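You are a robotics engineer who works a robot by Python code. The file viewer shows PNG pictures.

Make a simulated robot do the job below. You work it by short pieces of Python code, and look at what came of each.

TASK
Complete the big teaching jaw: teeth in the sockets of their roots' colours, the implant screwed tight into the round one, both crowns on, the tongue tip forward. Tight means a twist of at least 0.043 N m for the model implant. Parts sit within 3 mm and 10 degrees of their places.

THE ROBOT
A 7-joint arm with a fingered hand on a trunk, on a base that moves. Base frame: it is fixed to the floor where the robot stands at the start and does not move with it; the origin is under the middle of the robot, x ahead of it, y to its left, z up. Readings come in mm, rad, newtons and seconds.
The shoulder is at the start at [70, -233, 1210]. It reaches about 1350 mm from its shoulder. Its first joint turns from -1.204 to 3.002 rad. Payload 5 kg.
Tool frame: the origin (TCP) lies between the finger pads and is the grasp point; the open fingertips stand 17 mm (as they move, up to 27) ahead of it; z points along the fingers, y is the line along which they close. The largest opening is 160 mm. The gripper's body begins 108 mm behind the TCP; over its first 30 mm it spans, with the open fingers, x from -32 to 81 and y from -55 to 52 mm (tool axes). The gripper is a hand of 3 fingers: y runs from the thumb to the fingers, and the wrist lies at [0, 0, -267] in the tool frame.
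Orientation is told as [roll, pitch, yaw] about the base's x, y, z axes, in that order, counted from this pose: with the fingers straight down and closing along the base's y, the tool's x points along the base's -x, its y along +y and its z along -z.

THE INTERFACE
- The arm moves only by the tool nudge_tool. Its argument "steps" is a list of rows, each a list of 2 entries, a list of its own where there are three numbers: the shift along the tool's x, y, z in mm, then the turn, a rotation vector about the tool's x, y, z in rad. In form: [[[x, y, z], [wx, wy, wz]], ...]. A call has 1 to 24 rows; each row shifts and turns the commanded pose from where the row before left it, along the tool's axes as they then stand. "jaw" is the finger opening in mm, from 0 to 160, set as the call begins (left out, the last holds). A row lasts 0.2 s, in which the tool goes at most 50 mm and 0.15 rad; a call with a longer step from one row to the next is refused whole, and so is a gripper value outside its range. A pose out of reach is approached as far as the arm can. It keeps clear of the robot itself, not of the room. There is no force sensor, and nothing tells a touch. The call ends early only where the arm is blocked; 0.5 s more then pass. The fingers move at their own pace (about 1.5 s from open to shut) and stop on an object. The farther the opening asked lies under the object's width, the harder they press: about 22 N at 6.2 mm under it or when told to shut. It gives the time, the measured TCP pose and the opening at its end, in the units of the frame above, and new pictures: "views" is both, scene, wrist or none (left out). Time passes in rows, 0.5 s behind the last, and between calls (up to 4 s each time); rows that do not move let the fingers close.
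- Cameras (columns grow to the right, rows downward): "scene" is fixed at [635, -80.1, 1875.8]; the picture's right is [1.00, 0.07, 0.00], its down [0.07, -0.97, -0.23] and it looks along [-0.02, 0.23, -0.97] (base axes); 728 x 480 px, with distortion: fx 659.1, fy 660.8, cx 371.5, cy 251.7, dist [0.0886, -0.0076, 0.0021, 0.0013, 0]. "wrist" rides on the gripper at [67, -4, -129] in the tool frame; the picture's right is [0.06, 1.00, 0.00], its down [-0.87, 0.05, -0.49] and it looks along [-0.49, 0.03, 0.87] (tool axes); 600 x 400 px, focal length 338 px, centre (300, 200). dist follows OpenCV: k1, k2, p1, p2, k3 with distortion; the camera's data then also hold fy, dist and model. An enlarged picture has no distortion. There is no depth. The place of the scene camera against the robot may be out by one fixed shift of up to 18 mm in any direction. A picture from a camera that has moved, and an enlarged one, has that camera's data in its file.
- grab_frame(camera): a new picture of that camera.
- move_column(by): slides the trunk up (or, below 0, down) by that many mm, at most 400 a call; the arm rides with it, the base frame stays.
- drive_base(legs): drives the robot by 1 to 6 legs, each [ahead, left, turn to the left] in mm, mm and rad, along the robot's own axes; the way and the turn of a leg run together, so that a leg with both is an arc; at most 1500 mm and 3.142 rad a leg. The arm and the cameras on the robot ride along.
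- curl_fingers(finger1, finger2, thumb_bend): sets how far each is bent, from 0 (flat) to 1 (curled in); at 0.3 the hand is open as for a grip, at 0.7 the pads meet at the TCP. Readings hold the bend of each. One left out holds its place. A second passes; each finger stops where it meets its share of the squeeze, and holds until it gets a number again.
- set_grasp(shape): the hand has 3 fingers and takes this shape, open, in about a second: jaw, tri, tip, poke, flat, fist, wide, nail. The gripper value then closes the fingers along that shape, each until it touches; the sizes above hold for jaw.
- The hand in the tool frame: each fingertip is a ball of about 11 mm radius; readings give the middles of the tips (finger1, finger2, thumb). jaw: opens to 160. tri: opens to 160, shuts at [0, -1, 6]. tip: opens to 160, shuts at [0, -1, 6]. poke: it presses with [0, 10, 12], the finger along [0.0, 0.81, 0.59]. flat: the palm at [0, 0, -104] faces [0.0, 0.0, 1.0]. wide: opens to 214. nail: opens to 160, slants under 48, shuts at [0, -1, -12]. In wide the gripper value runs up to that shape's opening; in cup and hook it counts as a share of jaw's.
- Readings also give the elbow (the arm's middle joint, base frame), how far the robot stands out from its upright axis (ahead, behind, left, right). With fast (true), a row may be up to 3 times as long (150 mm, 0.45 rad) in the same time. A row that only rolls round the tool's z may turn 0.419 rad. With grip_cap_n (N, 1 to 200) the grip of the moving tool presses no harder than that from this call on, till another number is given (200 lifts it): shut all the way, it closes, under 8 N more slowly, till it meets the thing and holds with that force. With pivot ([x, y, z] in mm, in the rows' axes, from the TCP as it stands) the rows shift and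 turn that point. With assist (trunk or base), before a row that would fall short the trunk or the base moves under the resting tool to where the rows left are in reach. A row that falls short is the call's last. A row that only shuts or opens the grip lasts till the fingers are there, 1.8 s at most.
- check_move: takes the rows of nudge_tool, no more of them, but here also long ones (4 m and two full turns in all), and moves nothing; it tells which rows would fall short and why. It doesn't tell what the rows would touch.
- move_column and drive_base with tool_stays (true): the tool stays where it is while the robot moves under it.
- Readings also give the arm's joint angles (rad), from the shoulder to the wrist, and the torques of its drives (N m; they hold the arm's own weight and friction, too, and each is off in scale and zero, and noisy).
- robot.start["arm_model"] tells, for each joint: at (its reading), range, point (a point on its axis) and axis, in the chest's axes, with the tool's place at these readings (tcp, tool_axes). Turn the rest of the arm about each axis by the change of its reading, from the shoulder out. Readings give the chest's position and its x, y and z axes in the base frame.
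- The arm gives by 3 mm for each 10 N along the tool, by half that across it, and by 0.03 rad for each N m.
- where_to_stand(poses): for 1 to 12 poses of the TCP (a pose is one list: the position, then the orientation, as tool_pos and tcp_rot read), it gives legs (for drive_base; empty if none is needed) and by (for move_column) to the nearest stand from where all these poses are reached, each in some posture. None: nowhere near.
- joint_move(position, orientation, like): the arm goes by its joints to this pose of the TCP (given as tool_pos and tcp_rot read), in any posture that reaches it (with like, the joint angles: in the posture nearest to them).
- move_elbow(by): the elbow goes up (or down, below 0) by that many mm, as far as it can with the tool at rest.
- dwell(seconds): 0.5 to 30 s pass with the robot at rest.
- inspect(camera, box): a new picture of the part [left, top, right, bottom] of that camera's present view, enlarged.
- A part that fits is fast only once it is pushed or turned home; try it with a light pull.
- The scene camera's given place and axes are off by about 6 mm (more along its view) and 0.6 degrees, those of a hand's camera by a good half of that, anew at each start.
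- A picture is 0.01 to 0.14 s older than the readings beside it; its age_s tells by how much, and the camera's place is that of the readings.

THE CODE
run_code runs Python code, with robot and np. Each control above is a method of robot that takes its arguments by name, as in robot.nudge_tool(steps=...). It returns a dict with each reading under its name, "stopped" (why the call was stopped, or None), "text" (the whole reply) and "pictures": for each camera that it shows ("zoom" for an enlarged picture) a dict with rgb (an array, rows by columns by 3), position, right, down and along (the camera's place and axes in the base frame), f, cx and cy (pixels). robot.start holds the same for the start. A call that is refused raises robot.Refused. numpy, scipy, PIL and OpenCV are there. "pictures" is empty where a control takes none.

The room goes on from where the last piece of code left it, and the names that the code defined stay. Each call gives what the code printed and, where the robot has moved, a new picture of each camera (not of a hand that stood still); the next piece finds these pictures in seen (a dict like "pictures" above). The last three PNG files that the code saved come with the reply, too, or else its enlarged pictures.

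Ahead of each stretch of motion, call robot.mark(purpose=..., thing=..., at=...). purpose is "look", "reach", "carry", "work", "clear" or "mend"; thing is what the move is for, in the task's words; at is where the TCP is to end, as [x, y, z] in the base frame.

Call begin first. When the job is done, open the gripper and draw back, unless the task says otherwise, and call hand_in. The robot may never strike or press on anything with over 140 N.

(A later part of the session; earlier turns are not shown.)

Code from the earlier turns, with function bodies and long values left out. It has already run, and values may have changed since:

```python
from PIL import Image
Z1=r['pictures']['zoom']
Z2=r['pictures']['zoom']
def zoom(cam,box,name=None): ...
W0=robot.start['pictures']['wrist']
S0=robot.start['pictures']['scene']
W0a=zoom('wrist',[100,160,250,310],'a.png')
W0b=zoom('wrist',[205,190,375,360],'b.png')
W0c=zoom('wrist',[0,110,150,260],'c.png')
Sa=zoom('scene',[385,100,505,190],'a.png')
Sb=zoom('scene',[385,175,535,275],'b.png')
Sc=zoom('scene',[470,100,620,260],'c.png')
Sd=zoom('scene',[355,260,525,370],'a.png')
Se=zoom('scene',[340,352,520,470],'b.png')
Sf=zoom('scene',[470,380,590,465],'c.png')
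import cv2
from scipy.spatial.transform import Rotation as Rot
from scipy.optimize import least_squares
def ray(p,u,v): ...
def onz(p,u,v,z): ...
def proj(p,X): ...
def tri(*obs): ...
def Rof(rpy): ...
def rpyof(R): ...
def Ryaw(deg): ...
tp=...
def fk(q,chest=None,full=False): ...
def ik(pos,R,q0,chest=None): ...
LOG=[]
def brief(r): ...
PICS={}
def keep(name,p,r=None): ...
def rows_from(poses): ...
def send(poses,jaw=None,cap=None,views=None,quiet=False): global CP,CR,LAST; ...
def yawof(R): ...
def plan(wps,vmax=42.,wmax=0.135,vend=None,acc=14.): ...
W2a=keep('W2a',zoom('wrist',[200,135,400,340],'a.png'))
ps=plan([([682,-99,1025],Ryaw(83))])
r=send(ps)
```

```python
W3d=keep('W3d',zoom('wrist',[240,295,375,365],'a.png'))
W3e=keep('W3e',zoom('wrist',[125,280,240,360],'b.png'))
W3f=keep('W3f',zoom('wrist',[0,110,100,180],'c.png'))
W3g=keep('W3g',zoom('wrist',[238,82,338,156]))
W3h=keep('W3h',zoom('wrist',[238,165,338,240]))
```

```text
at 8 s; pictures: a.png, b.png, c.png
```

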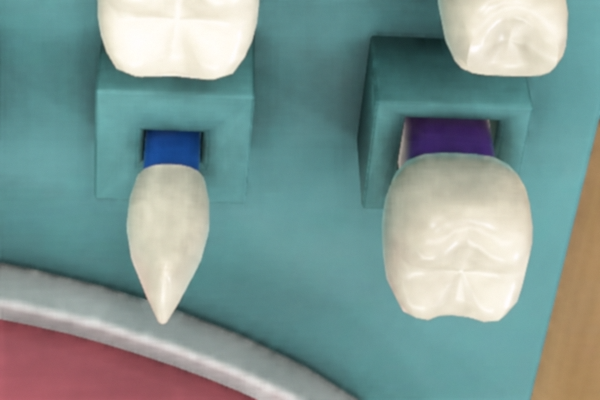

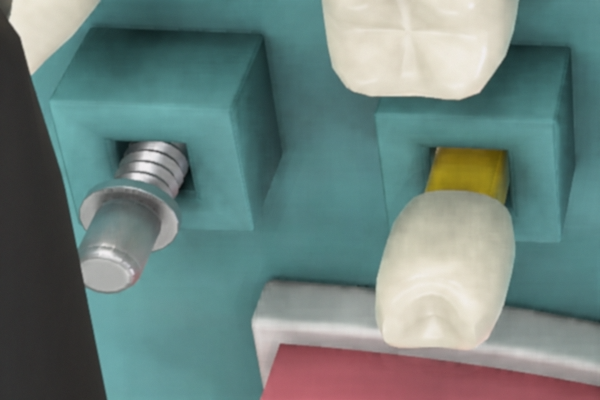

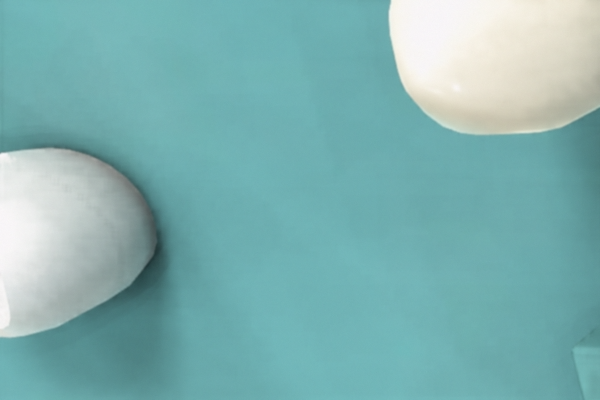

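```python
from scipy.ndimage import map_coordinates, gaussian_filter, gaussian_filter1d
for n,p in dict(S0=S0,Z1=Z1,Z2=Z2,Sa=Sa,Sb=Sb,Sc=Sc,Sd=Sd,Se=Se,Sf=Sf,W0=W0,W0a=W0a,W0b=W0b,W0c=W0c).items(): keep(n,p)
SN=['or+','pu+','blk','y2','y1','g+','b1','b2','b3','b4','g-','y-','rnd','pu1','pu2','or-']
z1px=[(385,75),(334,75),(280,79),(235,87),(202,98),(171,115),(147,135),(132,159),(126,187),(131,215),(146,243),(169,270),(198,295),(238,321),(288,345),(340,363)]
SK={}
c0=np.array([onz(Z1,u,v,957) for u,v in z1px])
for i,n in enumerate(SN):
    t=c0[max(i-1,0)]-c0[min(i+1,15)]
    dims={'or':(13,12.5),'pu':(16,13),'bl':(14,15),'y2':(11,11),'y1':(11,11),'y-':(11,11),'g+':(10,11.5),'g-':(10,11.5),'rn':(9,9)}.get(n[:2],(8.3,10))
    SK[n]=dict(c=c0[i].copy(),th=np.arctan2(t[1],t[0]),a=dims[0],b=dims[1],n=2. if n=='rnd' else 5.)
def lab(p):
    if '_lab' not in p: p['_lab']=cv2.cvtColor((p['rgb']/255.).astype(np.float32),cv2.COLOR_RGB2Lab)
    return p['_lab']
def samp(img,uv):
    return np.stack([map_coordinates(img[...,k],[uv[:,1]-.5,uv[:,0]-.5],order=1,mode='constant',cval=np.nan) for k in range(img.shape[2])],-1)
def serad(ph,a,b,n): return (np.abs(np.cos(ph)/a)**n+np.abs(np.sin(ph)/b)**n)**(-1/n)
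def ispink(L): 
    h=np.degrees(np.arctan2(L[...,2],L[...,1])); C=np.hypot(L[...,1],L[...,2])
    return (h>-8)&(h<32)&(C>18)&(L[...,0]>38)
def fit_sock(p,s,c=None,free=False,win=2.0,z=None):
    c=np.array(s['c'] if c is None else c,float); 
    if z is not None: c[2]=z
    th,a,b,n=s['th'],s['a'],s['b'],s['n']; L=lab(p); ang=np.linspace(0,2*np.pi,96,endpoint=False)
    for it,w in enumerate([win,1.2,0.8]):
        dr=np.arange(-w-1,w+1.001,0.05); rr=serad(ang-th,a,b,n)[:,None]+dr
        X=np.stack([c[0]+rr*np.cos(ang)[:,None],c[1]+rr*np.sin(ang)[:,None],np.full(rr.shape,c[2])],-1)
        V=samp(L,proj(p,X.reshape(-1,3))).reshape(rr.shape+(3,))
        pk=ispink(V[:,-25:]); 
        if pk.sum()<100: return None
        ref=np.nanmedian(V[:,-25:][pk],axis=0)
        D=np.linalg.norm((V-ref)*[0.6,1,1],axis=-1); G=-gaussian_filter1d(np.nan_to_num(D),4,axis=1,order=1)
        G[:,:20]=-1;G[:,-20:]=-1; j=G.argmax(1); I=np.arange(96)
        ok=(G[I,j]>0.6)&ispink(V[I,np.minimum(j+16,len(dr)-1)])&~ispink(V[I,np.maximum(j-14,0)])&(j>20)&(j<len(dr)-21)&~np.isnan(D).any(1)
        if s['n']!=2 and 'hue' in s: pass
        if ok.sum()<35: return None
        E=X[I,j][ok]
        def res(x):
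            d=E[:,:2]-x[:2]; A,B=(x[3],x[4]) if free else (a,b)
            return np.r_[np.linalg.norm(d,axis=1)-serad(np.arctan2(d[:,1],d[:,0])-x[2],A,B,n),0.01*(x[2]-th),0.01*(x[3]-a),0.01*(x[4]-b)]
        o=least_squares(res,[c[0],c[1],th,a,b],loss='soft_l1',f_scale=0.2)
        c[:2]=o.x[:2]; th=o.x[2]
        if free: a,b=o.x[3:5]
    return dict(c=c,th=th,a=a,b=b,n=n,k=int(ok.sum()),rms=float(np.sqrt(np.mean(o.fun[:-3]**2))),uv=proj(p,c)[0],E=E)
def outline(s,c=None,k=48):
    c=s['c'] if c is None else c; ang=np.linspace(0,2*np.pi,k); r=serad(ang-s['th'],s['a'],s['b'],s['n'])
    return np.c_[c[0]+r*np.cos(ang),c[1]+r*np.sin(ang),np.full(k,c[2])]
def draw(p,curves,name,sc=1,col=(255,255,255)):
    im=cv2.resize(np.ascontiguousarray(p['rgb']),None,fx=sc,fy=sc,interpolation=cv2.INTER_CUBIC)
    for X in curves:
        uv=(proj(p,X)*sc-.5)
        if len(uv)==1: cv2.drawMarker(im,tuple(int(round(x)) for x in uv[0]),col,cv2.MARKER_CROSS,9,1)
        else: cv2.polylines(im,[np.round(uv*16).astype(np.int32)],False,col,1,cv2.LINE_AA,4)
    Image.fromarray(im).save(name)
for n in SN:
    for pn in ('Z1','Sa','Sb','Sc'):
        f=fit_sock(PICS[pn],SK[n],free=True)
        if f: 
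            print(n,pn,f['c'],round(np.degrees(f['th']),1),round(f['a'],2),round(f['b'],2),f['k'],round(f['rms'],2))
            if pn=='Z1': SK[n].update({k:f[k] for k in('c','th','a','b')})
draw(Sa,[outline(s) for s in SK.values()],'a.png'); draw(Sb,[outline(s) for s in SK.values()],'b.png')
```

```text
or+ Z1 [822.29 349.09 957.  ] -0.7 12.54 11.98 93 0.11
or+ Sc [822.32 349.08 957.  ] -0.5 12.53 12.02 96 0.1
pu+ Z1 [790.56 347.77 957.  ] 5.2 14.96 12.9 91 0.1
pu+ Sa [790.56 347.81 957.  ] 5.2 15.04 13.03 96 0.08
pu+ Sc [790.61 347.78 957.  ] 5.3 14.99 13.01 96 0.09
blk Z1 [757.25 342.76 957.  ] 12.1 12.9 14.86 96 0.12
blk Sa [757.22 342.8  957.  ] 12.3 13.0 14.96 96 0.08
blk Sc [757.27 342.79 957.  ] 12.3 12.93 14.9 96 0.1
y2 Sa [730.   335.08 957.  ] 19.8 11.16 10.45 81 0.06
y2 Sc [730.07 335.08 957.  ] 19.8 11.13 10.48 72 0.07
y1 Sa [709.08 325.9  957.  ] 28.0 11.16 10.45 76 0.06
y1 Sc [709.11 325.87 957.  ] 28.0 11.16 10.48 63 0.06
g+ Z1 [690.43 313.65 957.  ] 39.6 9.6 11.5 59 0.06
g+ Sa [690.4  313.64 957.  ] 39.3 9.61 11.59 90 0.05
g+ Sc [690.46 313.62 957.  ] 39.4 9.55 11.54 56 0.06
b1 Z1 [676.48 299.1  957.  ] 53.6 8.15 9.66 80 0.08
b1 Sa [676.48 299.15 957.  ] 54.1 8.18 9.67 91 0.04
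b2 Z1 [668.11 282.78 957.  ] 71.9 8.19 9.66 67 0.08
b2 Sa [668.1  282.83 957.  ] 72.4 8.19 9.68 85 0.04
b3 Z1 [665.8  264.51 957.  ] 93.0 8.11 9.73 66 0.11
b3 Sa [665.82 264.67 957.  ] 93.5 8.19 9.67 84 0.04
b4 Z1 [669.91 246.77 957.  ] 111.6 8.17 9.63 79 0.09
b4 Sa [669.91 246.78 957.  ] 111.6 8.19 9.67 91 0.04
b4 Sb [669.93 246.79 957.  ] 111.7 8.19 9.67 71 0.05
g- Z1 [679.86 229.27 957.  ] 126.2 9.57 11.53 61 0.06
g- Sa [680.05 229.05 957.  ] 126.4 9.96 11.55 39 0.05
g- Sb [679.85 229.31 957.  ] 126.4 9.61 11.58 90 0.05
y- Sb [694.93 212.8  957.  ] 137.7 11.17 10.47 90 0.06
y- Sc [694.97 212.79 957.  ] 137.6 11.17 10.48 57 0.05
rnd Z1 [712.96 198.71 957.  ] 80.5 9.53 9.57 96 0.07
rnd Sb [712.96 198.73 957.  ] 54.7 9.57 9.59 96 0.02
rnd Sc [712.98 198.71 957.  ] 62.1 9.54 9.57 96 0.04
pu1 Z1 [737.43 184.49 957.  ] 153.3 15.0 13.0 95 0.09
pu1 Sb [737.43 184.54 957.  ] 153.5 15.05 13.05 96 0.08
pu1 Sc [737.47 184.49 957.  ] 153.4 15.02 13.02 96 0.09
pu2 Z1 [768.5  171.43 957.  ] 160.5 15.0 13.0 96 0.1
pu2 Sb [768.53 171.44 957.  ] 160.5 15.06 13.06 96 0.08
pu2 Sc [768.55 171.42 957.  ] 160.5 15.03 13.03 96 0.09
or- Z1 [798.98 162.36 957.  ] 166.2 12.55 12.05 96 0.1
or- Sb [798.99 162.37 957.  ] 166.1 12.6 12.08 96 0.07
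or- Sc [799.02 162.33 957.  ] 166.2 12.58 12.08 96 0.08
at 8 s; pictures: a.png, b.png
```

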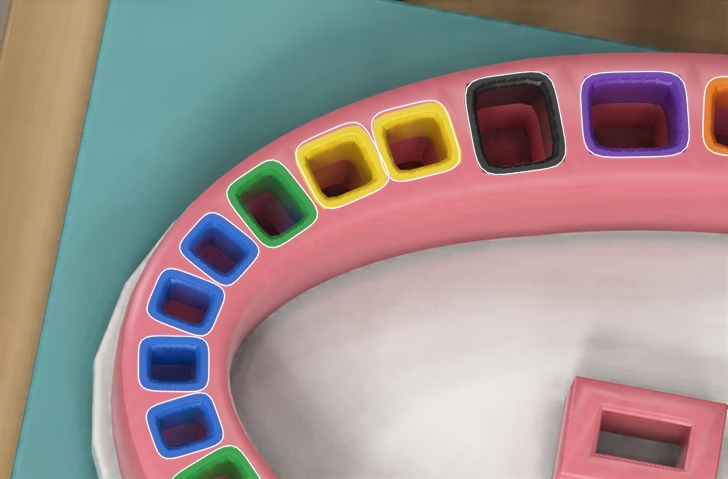

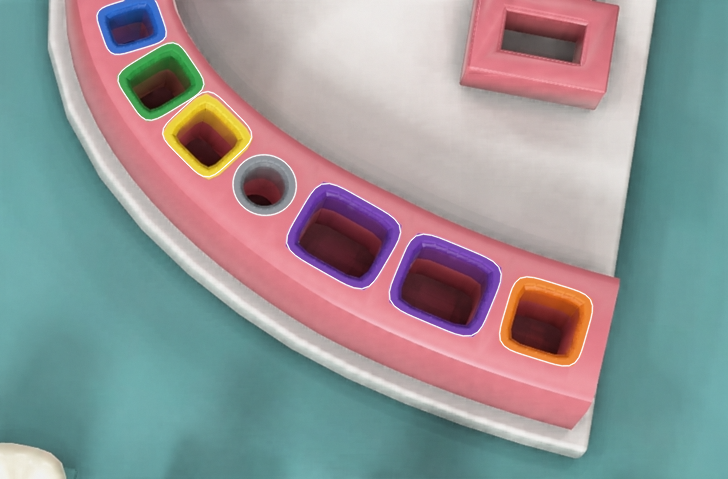

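```python
for n in ('y2','y1','y-'):
    f=fit_sock(Sa if n!='y-' else Sb,SK[n],free=True); SK[n].update({k:f[k] for k in('c','th','a','b')})
DIM={'or':(12.55,12.05),'pu':(15.03,13.03),'bl':(13.0,14.96),'y':(11.16,10.47),'g':(9.6,11.57),'b':(8.19,9.67),'rn':(9.57,9.57)}
for n,s in SK.items():
    s['a'],s['b']=DIM.get(n[:2],DIM.get(n[0]))
    for pn in('Sa','Sb','Sc'):
        f=fit_sock(PICS[pn],s)
        if f and f['k']>75: s['c'],s['th']=f['c'],f['th']; break
def station(n): return 'S' if n[0] in 'SZ' else ''.join(ch for i,ch in enumerate(n) if i==0 or ch.isdigit())
def camR(p): 
    M=np.c_[p['right'],p['down'],p['along']]; u,_,vt=np.linalg.svd(M); return u@vt
RAW={}
def register(n):
    st=station(n); p=PICS[n]
    if st not in RAW: RAW[st]=(np.array(p['position'],float),camR(p)); POSE[st]=RAW[st]
POSE={}
for n in PICS: register(n)
def view(n,pose=None):
    p=PICS[n]; lab(p); q=dict(p); o,R=POSE[station(n)] if pose is None else pose
    q.update(position=o,right=R[:,0],down=R[:,1],along=R[:,2]); return q
def pnp(obs,pose,sp=30.,sr=0.05):
    """obs: (picname,X,uv)"""
    def mk(x): return pose[0]+x[:3],Rot.from_rotvec(x[3:]).as_matrix()@pose[1]
    def res(x):
        return np.r_[np.concatenate([(proj(view(n,mk(x)),X)[0]-uv)/PICS[n]['f']*3000 for n,X,uv in obs]),x[:3]/sp,x[3:]/sr]
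    o=least_squares(res,np.zeros(6),x_scale=[1,1,1,.003,.003,.003]); return mk(o.x),o
clicks={'W0b':{'or+':(429,279),'blk':(433,206),'b3':(322,83),'rnd':(207,141),'or-':(154,242)},
'W1a':{'or+':(423,280),'blk':(412,204),'b3':(280,71),'rnd':(181,134),'or-':(150,241)},
'W2a':{'or+':(286,362),'blk':(358,302),'b3':(391,127),'rnd':(228,102),'g+':(415,212)},
'W3c':{'or-':(149,381),'pu2':(221,389)}}
for pn,cl in clicks.items():
    st=station(pn); POSE[st],o=pnp([(pn,SK[k]['c'],np.array(v)) for k,v in cl.items()],RAW[st],sp=5,sr=.005); print(pn,o.x[:3],np.degrees(o.x[3:]))
SOBS={}
def detect_socks(pn,names=None,win=2.0):
    p=view(pn); h,w=p['rgb'].shape[:2]; out=[]
    for n in (names or SN):
        uv=proj(p,SK[n]['c'])[0]
        if not(0<uv[0]<w and 0<uv[1]<h): continue
        f=fit_sock(p,SK[n],win=win)
        if f and f['k']>=55 and f['rms']<0.25: SOBS[pn,n]=f['uv']; out.append((n,f['k'],np.round(f['c']-SK[n]['c'],1)[:2].tolist()))
    return out
for pn in('Sa','Sb','Sc','W0b','W0a','W1a','W2a','W2c','W2d','W2e','W3c'): print(pn,detect_socks(pn))
```

```text
W0b [ -7.49 -13.38  -1.06] [ 0.39 -0.3   0.27]
W1a [ -9.65 -12.43  -1.72] [ 0.33 -0.48  0.11]
W2a [-7.78 -9.14 -0.79] [ 0.86 -0.15  0.23]
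W3c [-10.32  -3.24   3.28] [ 0.15  0.51 -0.08]
Sa [('pu+', 96, [-0.0, -0.0]), ('blk', 96, [-0.0, 0.0]), ('y2', 81, [-0.0, -0.0]), ('y1', 76, [-0.0, -0.0]), ('g+', 90, [-0.0, -0.0]), ('b1', 91, [-0.0, -0.0]), ('b2', 85, [-0.0, -0.0]), ('b3', 84, [-0.0, 0.0]), ('b4', 91, [-0.0, -0.0])]
Sb [('b4', 71, [0.0, 0.0]), ('g-', 90, [-0.0, -0.0]), ('y-', 90, [-0.0, -0.0]), ('rnd', 96, [-0.0, -0.0]), ('pu1', 96, [-0.0, -0.0]), ('pu2', 96, [-0.0, -0.0]), ('or-', 96, [-0.0, -0.0])]
Sc [('or+', 96, [-0.0, -0.0]), ('pu+', 96, [0.0, -0.0]), ('blk', 96, [0.0, -0.0]), ('y2', 72, [0.0, -0.0]), ('y1', 63, [0.0, -0.0]), ('g+', 56, [0.0, -0.0]), ('y-', 57, [0.0, -0.0]), ('rnd', 96, [0.0, -0.0]), ('pu1', 96, [0.0, -0.1]), ('pu2', 96, [0.0, -0.0]), ('or-', 96, [0.0, -0.0])]
W0b [('or+', 87, [1.0, 0.8]), ('pu+', 68, [0.9, 0.7]), ('b1', 61, [0.7, 0.4]), ('b4', 55, [0.8, 0.4]), ('rnd', 96, [0.7, 0.4]), ('pu1', 84, [0.7, 0.5]), ('pu2', 69, [0.7, 0.5]), ('or-', 92, [0.6, 0.6])]
W0a [('rnd', 96, [0.7, 0.5]), ('pu1', 83, [0.7, 0.5]), ('pu2', 79, [0.7, 0.5]), ('or-', 90, [0.6, 0.6])]
W1a [('or+', 87, [1.2, 0.4]), ('pu+', 84, [1.1, 0.4]), ('b1', 73, [0.8, 0.3]), ('b3', 56, [0.9, 0.4]), ('b4', 55, [0.8, 0.4]), ('rnd', 96, [0.9, 0.3]), ('pu1', 79, [0.9, 0.3]), ('pu2', 76, [1.0, 0.2]), ('or-', 86, [1.1, 0.1])]
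W2a [('or+', 80, [1.0, 1.5]), ('pu+', 85, [0.8, 1.3]), ('b3', 71, [0.6, 0.0]), ('b4', 84, [0.6, 0.1]), ('g-', 70, [0.7, 0.1]), ('rnd', 96, [0.4, 0.4]), ('pu1', 62, [0.3, 0.4])]
W2c [('or+', 96, [1.0, 1.5]), ('pu+', 96, [0.9, 1.3])]
W2d [('g+', 65, [0.7, 0.4]), ('b1', 57, [0.6, 0.2]), ('b3', 80, [0.7, 0.1]), ('b4', 89, [0.6, 0.1]), ('g-', 59, [0.6, 0.1])]
W2e [('rnd', 96, [0.4, 0.3]), ('pu1', 63, [0.3, 0.5])]
W3c [('pu2', 58, [0.1, 1.1]), ('or-', 78, [0.1, 0.8])]
at 8 s; pictures: none, as the robot has not moved
```

```python
HN=list(tp.keys())
HP=dict(th=np.radians(-7.0),s=17.5,zt=928.,zm=910.)
HO={k:onz(*v,960)[:2] for k,v in tp.items()}
def hverts(c,hp):
    cs,sn=np.cos(hp['th']),np.sin(hp['th']); q=np.array([[-1,-1],[1,-1],[1,1],[-1,1]])*hp['s']@np.array([[cs,sn],[-sn,cs]])+c
    return np.r_[np.c_[q,np.full(4,hp['zt'])],np.c_[q,np.full(4,hp['zm'])]]
def hcurves(c,hp):
    V=hverts(c,hp); return [V[[0,1,2,3,0]],V[[4,5,6,7,4]]]+[V[[i,i+4]] for i in range(4)]
# quick triangulation of some clicked holder corners with the socket-aligned poses
def refit_poses():
    for st in POSE:
        if st=='S': continue
        ob=[(pn,SK[n]['c'],uv) for (pn,n),uv in SOBS.items() if station(pn)==st]
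        if len(ob)>=4: POSE[st],o=pnp(ob,RAW[st]); print(st,o.x[:3],np.degrees(o.x[3:]),np.abs(o.fun[:-6]).mean())
refit_poses()
print(tri((view('Sd'),267,76),(view('W2b'),388,241),(view('W0a'),344,157)))
print(tri((view('Sd'),363,93),(view('W2b'),331,181),(view('W0a'),338,216)))
print(tri((view('Z1'),105,3),(view('W0b'),555,23),(view('W1a'),524,25)))
print(tri((view('Z1'),635,98),(view('W2c'),274,378),(view('W0b'),417,384)))
draw(view('Sd'),sum([hcurves(c,HP) for c in HO.values()],[]),'a.png')
draw(view('W2b'),sum([hcurves(c,HP) for c in HO.values()],[]),'b.png')
draw(view('W3b'),sum([hcurves(c,HP) for c in HO.values()],[]),'c.png')
```

```text
W1 [ -9.45 -12.87  -1.33] [ 0.33 -0.33  0.12] 0.23518443754983348
W2 [-8.35 -6.36  2.27] [0.22 0.04 0.04] 0.23632415204857907
W0 [ -8.11 -12.23  -1.34] [ 0.21 -0.31  0.18] 0.1560062959526948
(array([695.35, 106.9 , 936.02]), [7.6, 21.1, 14.4])
(array([716.44,  93.67, 940.13]), [10.3, 20.9, 11.5])
(array([645.07, 410.83, 907.02]), [1.1, 0.6, 0.9])
(array([994.45, 365.94, 912.48]), [0.5, 0.8, 0.5])
at 8 s; pictures: a.png, b.png, c.png
```

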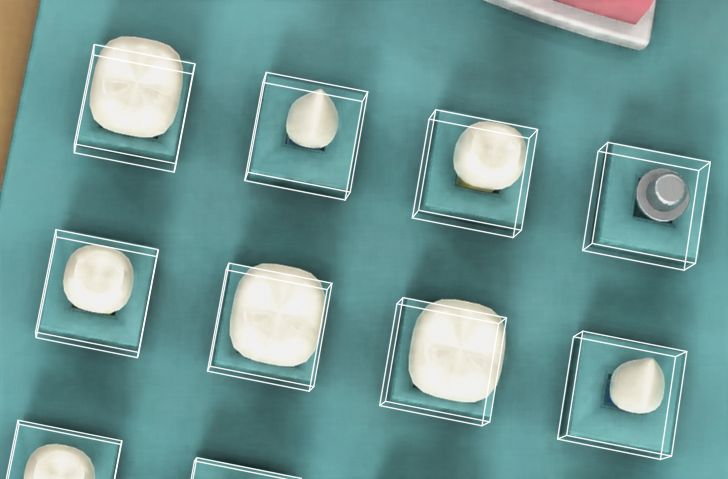

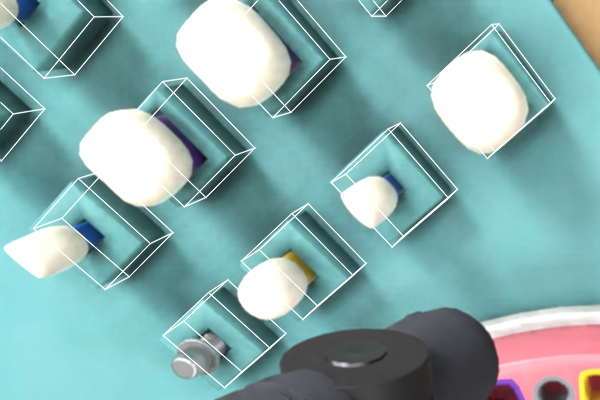

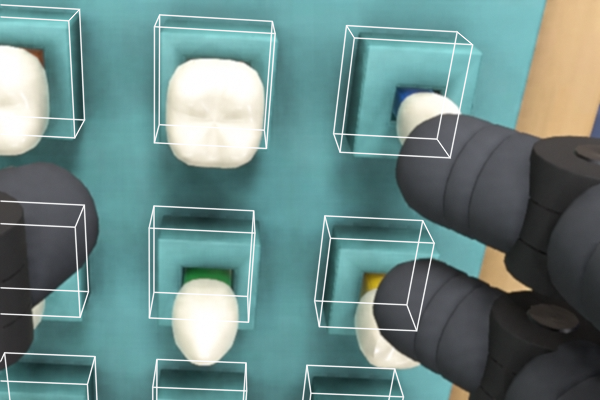

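```python
HP['s']=16.1
ob=[('W3b',hverts(HO[h],HP)[i],np.array(uv)) for h,i,uv in [('D2',1,(161,35)),('D2',0,(277,43)),('D2',3,(268,149)),('C2',1,(159,243)),('C2',0,(260,248)),('C2',3,(254,328)),('C2',2,(157,324)),('D1',0,(481,50))]]
ob+=[(pn,SK[n]['c'],uv) for (pn,n),uv in SOBS.items() if station(pn)=='W3']
POSE['W3'],o=pnp(ob,RAW['W3']); print(o.x)
def isteal(L):
    h=np.degrees(np.arctan2(L[...,2],L[...,1]))%360; C=np.hypot(L[...,1],L[...,2])
    return (h>165)&(h<235)&(C>9)
EDG=[(0,1,'t',0),(1,2,'t',1),(2,3,'t',2),(3,0,'t',3),(0,4,3,0),(1,5,0,1),(2,6,1,2),(3,7,2,3),(4,5,'b',0),(5,6,'b',1),(6,7,'b',2),(7,4,'b',3)]
HOBS={}
def detect_holders(pn,win=1.5,bottom=False):
    p=view(pn); L=lab(p); H,W=p['rgb'].shape[:2]; out=[]
    for hn,c in HO.items():
        V=hverts(c,HP); cen=V.mean(0); uvc=proj(p,cen)[0]
        dep=(cen-p['position'])@p['along']
        if dep<30 or not(-100<uvc[0]<W+100 and -100<uvc[1]<H+100): continue
        vis={'t':True,'b':False}
        for k in range(4):
            m=(V[k]+V[(k+1)%4])/2; nn=m-V[:4].mean(0); dv=p['position']-m; vis[k]=nn@dv/np.linalg.norm(nn)/np.linalg.norm(dv)
        ppm=p['f']/dep
        for i,j,fa,fb in EDG:
            va=1 if fa=='t' else (-1 if fa=='b' else vis[fa]); vb=vis[fb]
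            if va*vb>0 or fa=='b': continue
            if fa!='t' and max(va,vb)<0.12: continue
            for t in np.linspace(.12,.88,7 if fa=='t' else 3):
                if fa!='t': t=0.15+t*0.5
                X=V[i]+(V[j]-V[i])*t; uv=proj(p,X)[0]; e=proj(p,V[j])[0]-proj(p,V[i])[0]
                if np.linalg.norm(e)<12: continue
                e/=np.linalg.norm(e); nrm=np.array([-e[1],e[0]])
                ds=np.arange(-win*ppm-3,win*ppm+3.01,0.25); al=np.linspace(-1.3,1.3,7)*ppm
                U=uv+ds[:,None,None]*nrm+al[None,:,None]*e
                S=samp(L,U.reshape(-1,2)).reshape(len(ds),7,3)
                if np.isnan(S).any() or not isteal(S).all(): continue
                g=np.abs(gaussian_filter1d(S[...,0].mean(1),4,order=1,mode='nearest'))*4
                g2=g-np.median(g); g2[:8]=0; g2[-8:]=0; k=g2.argmax()
                if g2[k]<0.55 or k<=8 or k>=len(ds)-9: continue
                out.append((hn,i,j,t,uv+ds[k]*nrm,nrm,1/ppm))
    HOBS[pn]=out; return len(out)
HE=np.zeros(6)   # hand-eye error in camera axes
EXTRA=[]
def ba(verbose=True):
    global HE
    sts=list(POSE); ns=len(sts)
    x0=[]
    for st in sts: x0+=list(POSE[st][0]-RAW[st][0])+list(Rot.from_matrix(POSE[st][1]@RAW[st][1].T).as_rotvec())
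    x0+=list(HE)+[v for n in SN for v in SK[n]['c'][:2]]+[SK[SN[0]]['c'][2]]+[v for h in HN for v in HO[h]]+[HP['th'],HP['s'],HP['zt']]
    def un(x):
        P={st:(RAW[st][0]+x[6*i:6*i+3],Rot.from_rotvec(x[6*i+3:6*i+6]).as_matrix()@RAW[st][1]) for i,st in enumerate(sts)}
        k=6*ns; he=x[k:k+6]; k+=6; sk=np.c_[x[k:k+32].reshape(16,2),np.full(16,x[k+32])]; k+=33
        ho=x[k:k+32].reshape(16,2); k+=32
        return P,he,sk,ho,dict(th=x[k],s=x[k+1],zt=x[k+2],zm=HP['zm'])
    pre={}
    for pn in set([a for a,b in SOBS])|set(HOBS):
        if station(pn) not in POSE: continue
        so=[(SN.index(n),uv) for (a,n),uv in SOBS.items() if a==pn]; h=HOBS.get(pn,[])
        pre[pn]=(np.array([s[0] for s in so],int),np.array([s[1] for s in so]).reshape(-1,2),[np.array(c) for c in zip(*[(HN.index(o[0]),)+o[1:] for o in h])] if h else None)
    def res(x,split=False):
        P,he,sk,ho,hp=un(x); HV=np.array([hverts(c,hp) for c in ho]); out={}
        for pn,(si,suv,h) in pre.items():
            p=view(pn,P[station(pn)]); rr=[]
            if len(si): rr.append(((proj(p,sk[si])-suv)*(((sk[si]-p['position'])@p['along'])/p['f'])[:,None]).ravel()/0.08)
            if h is not None:
                X=HV[h[0],h[1]]+(HV[h[0],h[2]]-HV[h[0],h[1]])*h[3][:,None]
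                rr.append(((proj(p,X)-h[4])*h[5]).sum(1)*h[6]/0.25)
            if rr: out[pn]=np.concatenate(rr)
        pr=[he[:3]/3,he[3:]/0.006]
        for i,st in enumerate(sts):
            d=x[6*i:6*i+6]
            if st=='S': pr+=[d[:3]/15,d[3:]/0.01]
            else: pr+=[(d[:3]-RAW[st][1]@he[:3])/0.9,(d[3:]-RAW[st][1]@he[3:])/0.0025]
        pr.append(HEPRIOR(he))
        if split: return out,pr
        r=np.concatenate(list(out.values())); r=np.sign(r)*np.sqrt(2*(np.sqrt(1+r*r)-1))
        return np.r_[r,np.concatenate(pr)]
    xs=np.array(([1,1,1,.003,.003,.003]*(ns+1))+[1]*65+[.01,1,1])
    o=least_squares(res,np.array(x0),x_scale=xs,max_nfev=25)
    P,HE,sk,ho,hp=un(o.x); POSE.update(P); HP.update(hp)
    for n,c in zip(SN,sk): SK[n]['c']=c.copy()
    for h,c in zip(HN,ho): HO[h]=c.copy()
    if verbose:
        out,pr=res(o.x,True); print({k:(len(v),round(float(np.median(np.abs(v))),2)) for k,v in out.items()})
        print('HE',HE[:3],np.degrees(HE[3:]),'gum',sk[0,2],HP)
        for i,st in enumerate(sts):
            d=o.x[6*i:6*i+6]
            if st!='S': d=d-np.r_[RAW[st][1]@HE[:3],RAW[st][1]@HE[3:]]
            print(st,d[:3],np.degrees(d[3:]))
def HEPRIOR(he): return np.zeros(0)
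HPICS=['Sd','Se','Sf','W0a','W2b','W3a','W3b','W3c','W3d','W3e','W3g','W3h']
for win in(2.0,1.2,0.8):
    print([detect_holders(pn,win) for pn in HPICS])
    for pn in('W0b','W0a','W1a','W2a','W2c','W2d','W2e','W3c'): detect_socks(pn)
    ba(win==0.8)
for h in HN: print(h,HO[h])
for pn,fn in(('W3c','a.png'),('W2b','b.png'),('W3a','c.png')): draw(view(pn),sum([hcurves(c,HP) for c in HO.values()],[])+[outline(s) for s in SK.values()],fn,sc=1.5)
```

```text
[-10.41  -8.36  -8.46   0.03   0.    -0.  ]
[84, 85, 22, 52, 80, 16, 66, 66, 22, 16, 15, 24]
[96, 117, 26, 81, 98, 20, 67, 70, 23, 20, 20, 25]
[99, 124, 30, 83, 98, 16, 70, 70, 22, 19, 20, 25]
{'Sd': (99, 0.23), 'Sc': (22, 0.24), 'W2e': (4, 0.46), 'Sf': (30, 0.36), 'W3a': (16, 0.47), 'Sa': (18, 0.18), 'W2a': (14, 0.12), 'W1a': (18, 0.16), 'W2b': (98, 0.83), 'W0b': (16, 0.3), 'W3g': (20, 0.54), 'W0a': (91, 0.39), 'W3c': (74, 0.66), 'W2c': (4, 0.25), 'W2d': (10, 0.29), 'Se': (124, 0.34), 'W3d': (22, 0.66), 'W3h': (25, 0.85), 'W3b': (70, 0.41), 'Sb': (14, 0.15), 'W3e': (19, 0.34)}
HE [-2.35  2.63  1.56] [-0.17  0.31  0.28] gum 952.8659439388695 {'th': np.float64(-0.12536833356221191), 's': np.float64(16.68680074338183), 'zt': np.float64(928.4980533010049), 'zm': 910.0}
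W1 [0.17 0.53 0.09] [ 0.03 -0.   -0.03]
W2 [0.28 0.24 0.46] [ 0.09 -0.01 -0.06]
W3 [-0.14  0.09  0.02] [-0.08  0.02 -0.01]
S [6.34 2.95 1.8 ] [ 0.25 -0.3  -0.29]
W0 [-0.32 -0.86 -0.57] [-0.02 -0.04  0.08]
A1 [656.27 106.01]
A2 [715.32  98.33]
A3 [774.49  90.63]
A4 [833.88  82.97]
B1 [647.76  40.96]
B2 [706.9   33.31]
B3 [766.13  25.58]
B4 [825.35  17.93]
C1 [639.3  -24.07]
C2 [698.4  -31.67]
C3 [757.63 -39.45]
C4 [816.84 -47.13]
D1 [630.8  -89.38]
D2 [689.86 -97.02]
D3 [ 749.11 -104.81]
D4 [ 808.22 -112.6 ]
at 8 s; pictures: a.png, b.png, c.png
```

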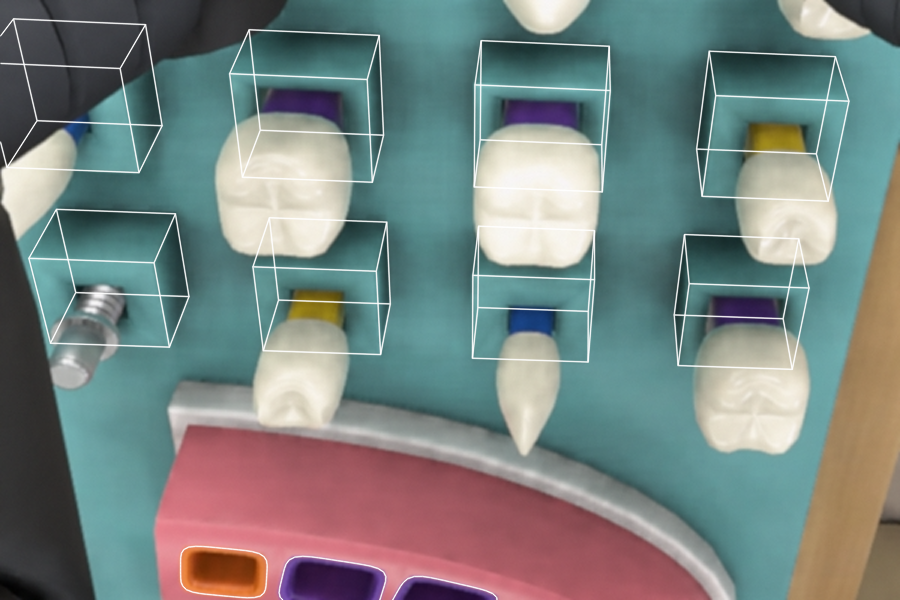

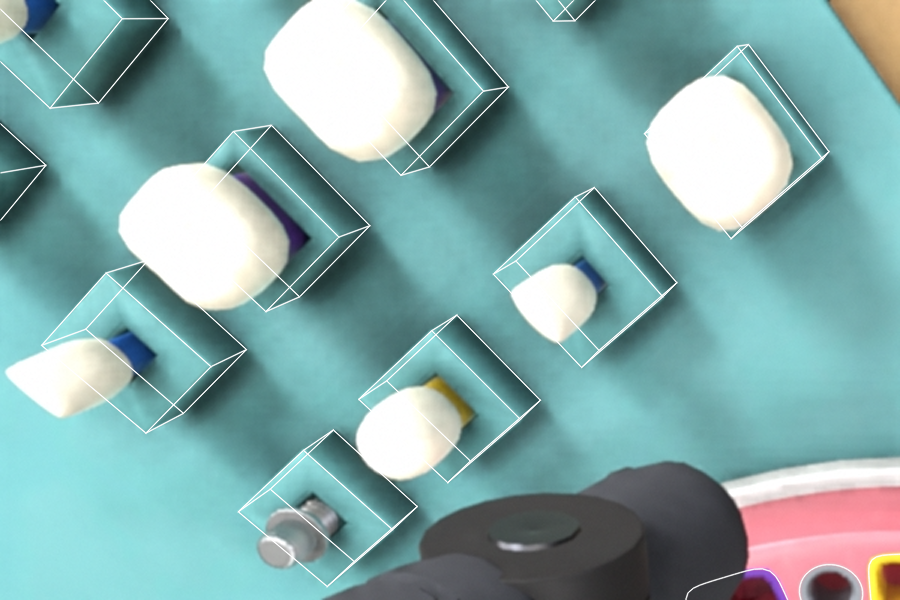

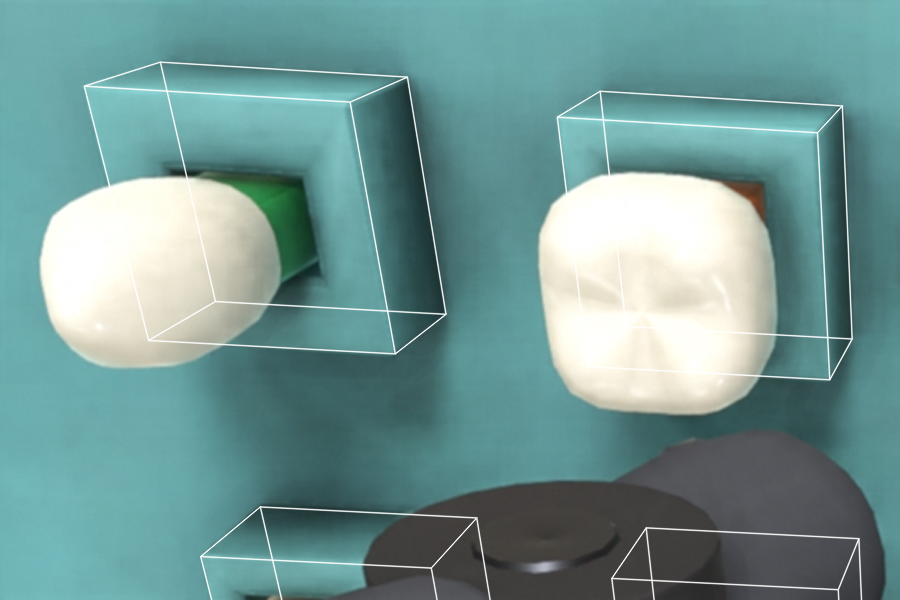

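```python
def camdirs(p,uv):
    d=np.c_[(uv[:,0]-p['cx'])/p['f'],(uv[:,1]-p['cy'])/p['f'],np.ones(len(uv))]; return d/np.linalg.norm(d,axis=1)[:,None]
def arc_pts(p,c,r,a0,a1,w=14):
    L=lab(p); out=[]
    for a in np.radians(np.arange(a0,a1,3.)):
        ds=np.arange(r-w,r+w,.25); U=np.array(c)+ds[:,None]*[np.cos(a),np.sin(a)]
        V=gaussian_filter1d(samp(L,U),4,axis=0,order=1,mode='nearest'); g=np.linalg.norm(V,axis=1); 
        if np.isnan(g).any(): continue
        out.append(U[g.argmax()])
    return np.array(out)
def cone(p,U):
    D=camdirs(p,U); w=np.ones(len(D))
    for _ in range(5):
        v=np.linalg.lstsq(D*w[:,None],w,rcond=None)[0]; e=D@v-1; w=1/np.sqrt(1+(e/(2*np.median(np.abs(e))+1e-9))**2)
    return v/np.linalg.norm(v),np.arccos(1/np.linalg.norm(v))
r2=LOG[0]['r']; Rt=Rof(r2['tcp_rot'])
# nominal camera in the tool frame, averaged over the stations
TC=[];TR=[]
for st,r in(('W0',robot.start),('W2',LOG[0]['r']),('W3',LOG[1]['r'])):
    Rt=Rof(r['tcp_rot']); TC.append(Rt.T@(RAW[st][0]-r['tool_pos'])); TR.append(Rt.T@RAW[st][1])
print(np.array(TC)); TC=np.mean(TC,0); TR=Rot.from_matrix(TR).mean().as_matrix(); print(np.round(TR,4))
FT=[]
for pn,c,r,a0,a1,i in(('W2d',(245,110),67,125,275,0),('W2d',(210,287),62,125,275,1),('W2e',(305,187),115,-85,45,2)):
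    p=PICS[pn]; U=arc_pts(p,c,r,a0,a1); v,al=cone(p,U); ft=np.mean([l['r']['fingertips'][i] for l in LOG[:2]],0)
    X=TR.T@(ft-TC); Xc=Rot.from_rotvec(HE[3:]).as_matrix().T@(X-HE[:3])
    print(pn,'seen',v*np.linalg.norm(X),'nominal',X,'with HE',Xc,'radius',np.sin(al)*np.linalg.norm(Xc))
    FT.append((ft,v))
```

```text
[[  65.27   -1.83 -129.57]
 [  66.62   -3.85 -128.3 ]
 [  65.71   -4.01 -129.89]]
[[ 0.06 -0.87 -0.49]
 [ 1.    0.06  0.03]
 [ 0.   -0.49  0.87]]
W2d seen [ 38.68 -21.66 143.51] nominal [ 37.91 -20.26 143.92] with HE [ 39.39 -23.51 142.5 ] radius 10.124684003817412
W2d seen [ 36.8    4.54 158.43] nominal [ 35.87   6.53 158.57] with HE [ 37.4    3.24 157.23] radius 10.018546101081434
W2e seen [-39.69 -11.83 148.4 ] nominal [-40.98 -11.22 148.09] with HE [-39.48 -14.11 146.28] radius 11.722201640504581
at 8 s; pictures: none, as the robot has not moved
```

```python
from scipy.spatial import ConvexHull
TC=np.array([66.8,-3.9,-129.1])
def HEPRIOR(he):
    o=[]
    for ft,v in FT:
        X=Rot.from_rotvec(he[3:]).as_matrix().T@(TR.T@(ft-TC)-he[:3]); o+=list((X[:2]/X[2]-v[:2]/v[2])*X[2]/0.6)
    return np.array(o)
ba()
TY={'A1':'pu','B2':'pu','B3':'pu','A2':'b','B4':'b','C3':'b','D1':'b','A3':'y','B1':'y','C1':'y','C2':'g','D4':'g','D2':'or','D3':'or'}
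FR=np.array([0,.12,.28,.45,.62,.8,1.0])
def prof(w,pr): return np.array(pr)*w
SH={'pu':dict(z0=937.,H=23.,a=prof(16.5,[.85,.95,1,1,1,.95,.8]),b=prof(15,[.85,.95,1,1,1,.95,.8]),n=3.2),
'or':dict(z0=937.,H=21.,a=prof(15,[.85,.95,1,1,1,.95,.8]),b=prof(14,[.85,.95,1,1,1,.95,.8]),n=3.2),
'y':dict(z0=937.,H=25.,a=prof(11,[.8,.92,1,1,1,.9,.7]),b=prof(11.5,[.8,.92,1,1,1,.9,.7]),n=2.6),
'g':dict(z0=937.,H=30.,a=prof(10.3,[.8,.92,1,1,.9,.65,.1]),b=prof(11,[.85,.95,1,.95,.8,.55,.1]),n=2.4),
'b':dict(z0=937.,H=28.,a=prof(8.2,[.75,.85,.95,1,1,1,.95]),b=prof(8.6,[.85,.97,1,.9,.72,.45,.06]),n=2.4)}
PH=np.linspace(0,2*np.pi,32,endpoint=False)
def crown_pts(sh):
    """tooth frame: x along the arch, y across it, z up from the crown's base"""
    cs=np.sign(np.cos(PH))*np.abs(np.cos(PH))**(2/sh['n']); sn=np.sign(np.sin(PH))*np.abs(np.sin(PH))**(2/sh['n'])
    fr=sh.get('fr',FR)
    return np.stack([np.outer(sh['a'],cs),np.outer(sh['b'],sn),np.outer(fr*sh['H'],np.ones(len(PH)))],-1).reshape(-1,3)
def Rz(t): return Rot.from_rotvec([0,0,t]).as_matrix()
TP={h:np.zeros(5) for h in HN}   # dx, dy, yaw, tilt x, tilt y in the holder
def tooth_pose(h,sh,d=None):
    d=TP[h] if d is None else d
    return np.r_[HO[h]+d[:2],sh['z0']],Rot.from_rotvec([d[3],d[4],0]).as_matrix()@Rz(HP['th']+np.pi/2+d[2])
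def hull2(uv):
    H=ConvexHull(uv); return uv[H.vertices],H.equations
def iswhite(L): return (L[...,0]>50)&(np.hypot(L[...,1]-0,L[...,2]-5)<15)&(L[...,1]>-11)
def sil_edges(p,X,win,inside=iswhite,outside=None,N=70):
    L=lab(p); uv=proj(p,X); V,_=hull2(uv); ppm=p['f']/((X.mean(0)-p['position'])@p['along'])
    Vc=np.r_[V,V[:1]]; s=np.r_[0,np.cumsum(np.linalg.norm(np.diff(Vc,axis=0),axis=1))]; t=np.linspace(0,s[-1],N,endpoint=False)
    at=lambda t:np.c_[np.interp(t%s[-1],s,Vc[:,0]),np.interp(t%s[-1],s,Vc[:,1])]
    Q=at(t); T=at(t+ppm)-at(t-ppm); T/=np.linalg.norm(T,axis=1)[:,None]; Nn=np.c_[T[:,1],-T[:,0]]
    m=4; ds=np.arange(-win*ppm-m-1,win*ppm+m+1.01,.25)
    S=samp(L,(Q[:,None]+ds[None,:,None]*Nn[:,None]).reshape(-1,2)).reshape(N,len(ds),3)
    G=np.linalg.norm(gaussian_filter1d(np.nan_to_num(S),4,axis=1,order=1,mode='nearest'),axis=2)
    ins=inside(S); ou=(~ins&(np.hypot(S[...,1],S[...,2])>11)) if outside is None else outside(S)
    k=4*m; ok=np.zeros_like(ins); ok[:,k:-k]=ins[:,:-2*k]&ou[:,2*k:]
    j=(G*ok).argmax(1); I=np.arange(N); jj=np.clip(j,1,len(ds)-2)
    good=ok[I,j]&(G[I,j]>0.6)&(G[I,j]>=G[I,jj-1])&(G[I,j]>=G[I,jj+1])
    return (Q+ds[j][:,None]*Nn)[good],1/ppm
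def sil_res(p,X,E):
    _,eq=hull2(proj(p,X)); return (E@eq[:,:2].T+eq[:,2]).max(1)
TPICS=HPICS+['W3f']
def fit_type(ty,wins=(3,2,1.2,.8),pics=None):
    sh=SH[ty]; hs=[h for h in TY if TY[h]==ty]; K=len(sh['a']); a0,b0=sh['a'].copy(),sh['b'].copy()
    for win in wins:
        ob=[]
        for h in hs:
            o,R=tooth_pose(h,sh); X=crown_pts(sh)@R.T+o
            for pn in (pics or TPICS):
                p=view(pn); Hh,W=p['rgb'].shape[:2]; uv=proj(p,X.mean(0))[0]
                if -30<uv[0]<W+30 and -30<uv[1]<Hh+30:
                    E,mp=sil_edges(p,X,win)
                    if len(E)>8: ob.append((h,p,E,mp))
        def un(x): return dict(sh,z0=x[0],H=x[1],n=x[2],a=x[3:3+K],b=x[3+K:3+2*K]),{h:x[3+2*K+5*i:8+2*K+5*i] for i,h in enumerate(hs)}
        def res(x):
            s,d=un(x); C=crown_pts(s); r=[]
            for h,p,E,mp in ob:
                o,R=tooth_pose(h,s,d[h]); r.append(sil_res(p,C@R.T+o,E)*mp/0.2)
            r=np.concatenate(r); r=np.sign(r)*np.sqrt(2*(np.sqrt(1+r*r)-1))
            return np.r_[r,np.diff(s['a']-a0,2)/0.6,np.diff(s['b']-b0,2)/0.6,(s['a']-a0)/2,(s['b']-b0)/2,np.concatenate([v/[.7,.7,.03,.02,.02] for v in d.values()])]
        x0=np.r_[sh['z0'],sh['H'],sh['n'],sh['a'],sh['b'],np.concatenate([TP[h] for h in hs])]
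        o=least_squares(res,x0,x_scale=np.r_[1,1,.3,np.ones(2*K),np.tile([1,1,.05,.05,.05],len(hs))],max_nfev=15)
        s,d=un(o.x); sh.update(s); TP.update(d)
    print(ty,'z0 %.1f H %.1f n %.2f'%(sh['z0'],sh['H'],sh['n']),'a',sh['a'],'b',sh['b'],'med',np.median(np.abs(o.fun))*.2)
    for h in hs: print('  ',h,TP[h][:2],np.degrees(TP[h][2:]))
for ty in SH: fit_type(ty)
def drawteeth(pn,fn,sc=1.5):
    p=view(pn); cv=[]
    for h,ty in TY.items():
        o,R=tooth_pose(h,SH[ty]); X=crown_pts(SH[ty])@R.T+o; v=ConvexHull(proj(p,X)).vertices; cv.append(X[np.r_[v,v[0]]])
    draw(p,cv,fn,sc,col=(255,0,0))
drawteeth('W3c','a.png');drawteeth('W2b','b.png');drawteeth('W0a','c.png')
```

```text
{'Sd': (99, 0.23), 'Sc': (22, 0.24), 'W2e': (4, 0.46), 'Sf': (30, 0.36), 'W3a': (16, 0.47), 'Sa': (18, 0.18), 'W2a': (14, 0.14), 'W1a': (18, 0.16), 'W2b': (98, 0.84), 'W0b': (16, 0.33), 'W3g': (20, 0.54), 'W0a': (91, 0.39), 'W3c': (74, 0.66), 'W2c': (4, 0.27), 'W2d': (10, 0.3), 'Se': (124, 0.34), 'W3d': (22, 0.65), 'W3h': (25, 0.85), 'W3b': (70, 0.41), 'Sb': (14, 0.14), 'W3e': (19, 0.37)}
HE [-1.36  1.84 -0.09] [-0.17  0.27  0.34] gum 952.849527212194 {'th': np.float64(-0.1265221423567537), 's': np.float64(16.74561760068871), 'zt': np.float64(928.4106250304787), 'zm': 910.0}
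W1 [0.3  0.5  0.19] [ 0.02 -0.02 -0.03]
W2 [0.65 0.46 0.41] [ 0.08 -0.02 -0.06]
W3 [-0.4   0.21 -0.27] [-0.08  0.03  0.  ]
S [5.2  2.29 5.13] [ 0.23 -0.28 -0.35]
W0 [-0.57 -1.18 -0.34] [-0.04 -0.05  0.08]
pu z0 938.2 H 18.8 n 3.22 a [13.23 14.88 15.75 15.98 16.16 15.86 14.81] b [13.27 13.9  14.91 14.96 14.89 14.54 13.25] med 0.09730843114726334
   A1 [-0.13  0.29] [0.12 1.37 0.43]
   B2 [ 0.1  -0.01] [-0.48 -0.25 -0.4 ]
   B3 [ 0.09 -0.03] [-0.28 -0.49 -0.45]
or z0 937.2 H 20.4 n 3.10 a [11.3  12.9  13.84 14.05 14.04 13.59 11.67] b [11.01 12.53 13.46 13.52 13.35 12.77 10.83] med 0.04571421272328057
   D2 [0.1  0.12] [-0.23  0.4   0.05]
   D3 [0.18 0.12] [-0.29  0.15 -0.51]
y z0 938.6 H 25.3 n 2.51 a [ 8.96  9.94 10.59 10.68 10.54  9.27  4.51] b [10.19 11.09 11.49 11.39 11.22 10.49  7.38] med 0.06590832711743362
   A3 [0.13 0.19] [ 0.91  0.75 -0.17]
   B1 [-0.17  0.34] [-0.32  1.95  0.56]
   C1 [-0.18  0.25] [-0.03  1.48  0.5 ]
g z0 938.8 H 30.0 n 2.46 a [ 8.67  9.52  9.92 10.11  9.82  8.15  3.19] b [ 9.11 10.06 10.58 10.21  9.09  6.42  1.51] med 0.04679752283173176
   C2 [ 0.03 -0.26] [-0.01 -0.4   0.21]
   D4 [0.07 0.16] [-1.25  0.25  0.42]
b z0 938.5 H 26.6 n 2.48 a [7.06 7.76 8.27 8.33 8.22 8.38 8.01] b [7.51 8.08 8.52 8.22 7.09 4.83 1.73] med 0.05887775523446941
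   A2 [0.04 0.17] [0.18 0.7  0.3 ]
   B4 [0.01 0.  ] [-0.43  0.57 -0.19]
   C3 [-0.09 -0.02] [0.09 0.4  0.28]
   D1 [-0.1   0.06] [-0.01 -0.53 -0.06]
at 8 s; pictures: a.png, b.png, c.png
```

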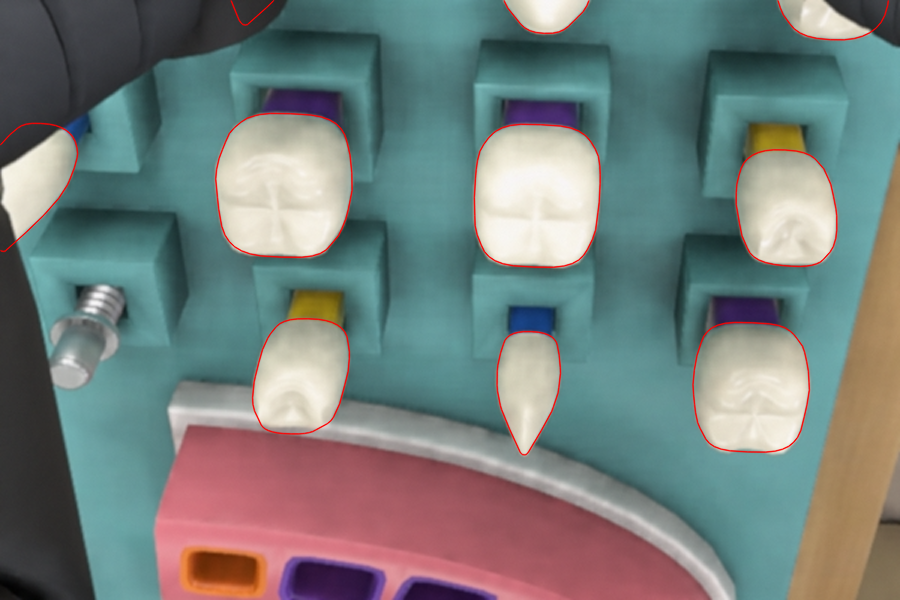

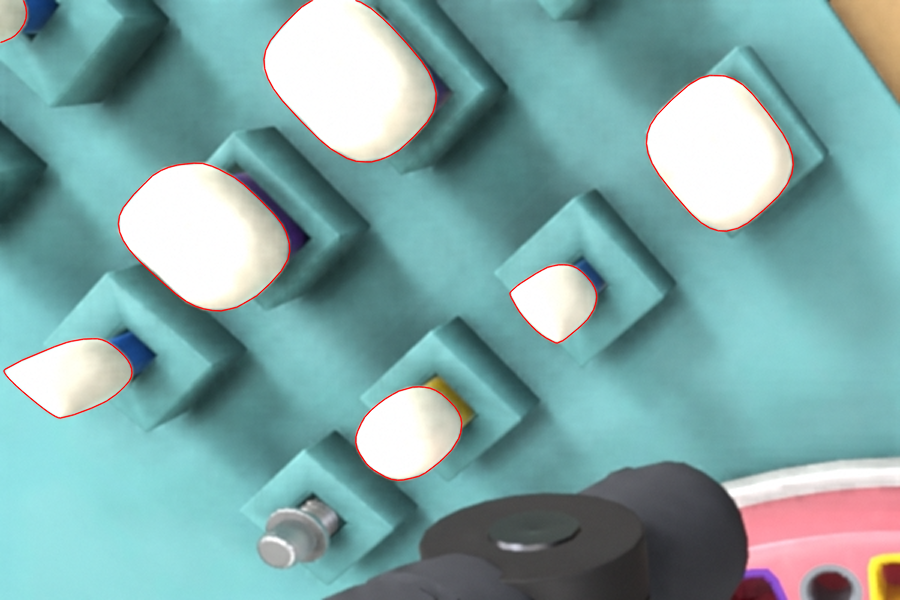

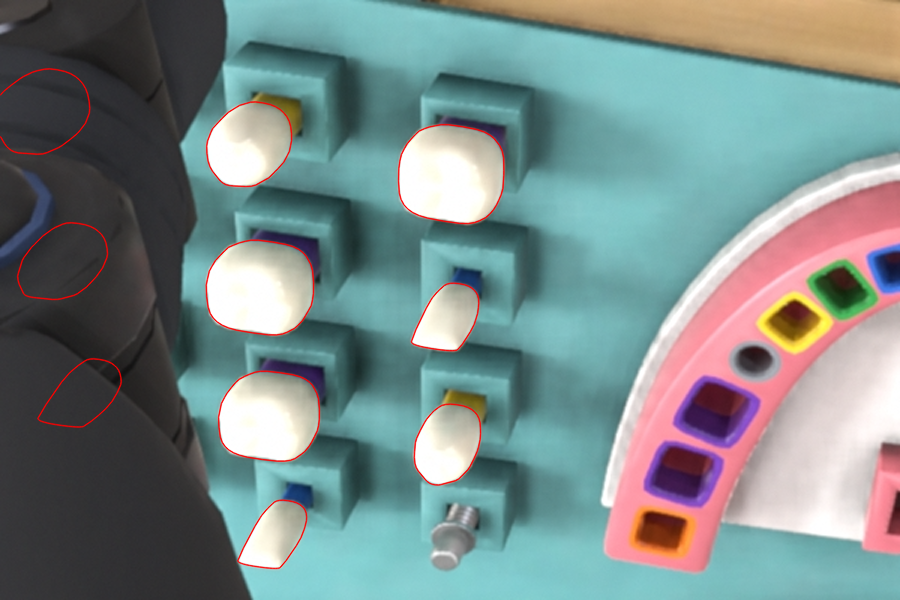

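```python
def handeye(): return TC+TR@HE[:3],TR@Rot.from_rotvec(HE[3:]).as_matrix()
def toolview(pn):
    o,R=handeye(); return view(pn,(o,R))
def true_tcp(st):
    o,R=handeye(); Rt=POSE[st][1]@R.T; return POSE[st][0]-Rt@o,Rt
def onx(p,u,v,x):
    o,d=ray(p,u,v); return o+d*(x-o[0])/d[0]
print('f1 hub',[onx(toolview('W2d'),437,95,x) for x in(24,27)],'f2 hub',onx(toolview('W2d'),378,292,-5))
print('thumb hub',[onx(toolview('W2e'),120,165,x) for x in(10,13)])
print('f1 knuckle',onx(toolview('W2'),553,194,27),'thumb knuckle',onx(toolview('W2'),42,217,15))
print('open: f1 hub',onx(toolview('W0'),545,153,25),'thumb hub',onx(toolview('W0'),52,161,11))
for st,l in(('W2',LOG[0]),('W3',LOG[1])):
    p,R=true_tcp(st); print(st,'true-cmd',p-l['cp'],np.degrees(Rot.from_matrix(R@l['cr'].T).as_rotvec()))
print('mat',tri((view('Z1'),105,3),(view('W0b'),555,23),(view('W1a'),524,25)),tri((view('Z1'),635,98),(view('W2c'),274,378),(view('W0b'),417,384)),tri((view('Z2'),69,410),(view('W3'),438,48)))
z=SK['or+']['c'][2]
print('gum end +',onz(view('Sc'),324,34,z),onz(view('Sc'),319,105,z),'end -',onz(view('Sb'),620,279,z),onz(view('Sb'),591,402,z))
for n,s in SK.items(): print(n,s['c'],round(np.degrees(s['th']),1))
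print('bottle/dispenser',tri((view('S0'),449,41),(view('W1'),330,209)), onz(view('S0'),575,25,1030))
```

```text
f1 hub [array([24.  , 58.42, -7.5 ]), array([ 27.  ,  53.78, -16.43])] f2 hub [ -5.    56.9  -10.76]
thumb hub [array([ 10.  , -50.48, -12.57]), array([ 13.  , -48.01, -18.96])]
f1 knuckle [ 27.    63.76 -52.88] thumb knuckle [ 15.   -67.44 -56.95]
open: f1 hub [ 25.    86.67 -15.82] thumb hub [ 11.   -92.14 -14.76]
W2 true-cmd [0.15 0.9  0.92] [ 0.22 -0.27 -0.07]
W3 true-cmd [-0.57  2.45  2.11] [-0.01  0.21 -0.28]
mat (array([658.09, 423.32, 901.69]), [1.3, 0.6, 1.1]) (array([1012.37,  376.27,  906.99]), [0.7, 0.7, 0.5]) (array([ 585.25, -131.22,  908.22]), [0.8, 0.8])
gum end + [857.25 377.94 952.85] [855.13 339.15 952.85] end - [834.33 185.03 952.85] [826.22 146.1  952.85]
or+ [837.17 359.48 952.85] -0.5
pu+ [804.97 358.34 952.85] 5.2
blk [771.16 353.39 952.85] 12.3
y2 [743.54 345.66 952.85] 19.8
y1 [722.28 336.43 952.85] 28.0
g+ [703.28 324.1  952.85] 39.3
b1 [689.1  309.47 952.85] 54.1
b2 [680.49 292.95 952.85] 72.4
b3 [678.09 274.55 952.85] 93.5
b4 [682.12 256.4  952.85] 111.7
g- [692.05 238.64 952.85] 126.5
y- [707.22 221.86 952.85] 137.7
rnd [725.38 207.5  952.85] 80.5
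pu1 [750.03 193.03 952.85] 153.5
pu2 [781.44 179.6  952.85] 160.5
or- [812.21 170.24 952.85] 166.1
bottle/dispenser (array([722.68, 463.2 , 985.78]), [4.0, 4.0]) [ 897.98  474.89 1030.  ]
at 8 s; pictures: none, as the robot has not moved
```

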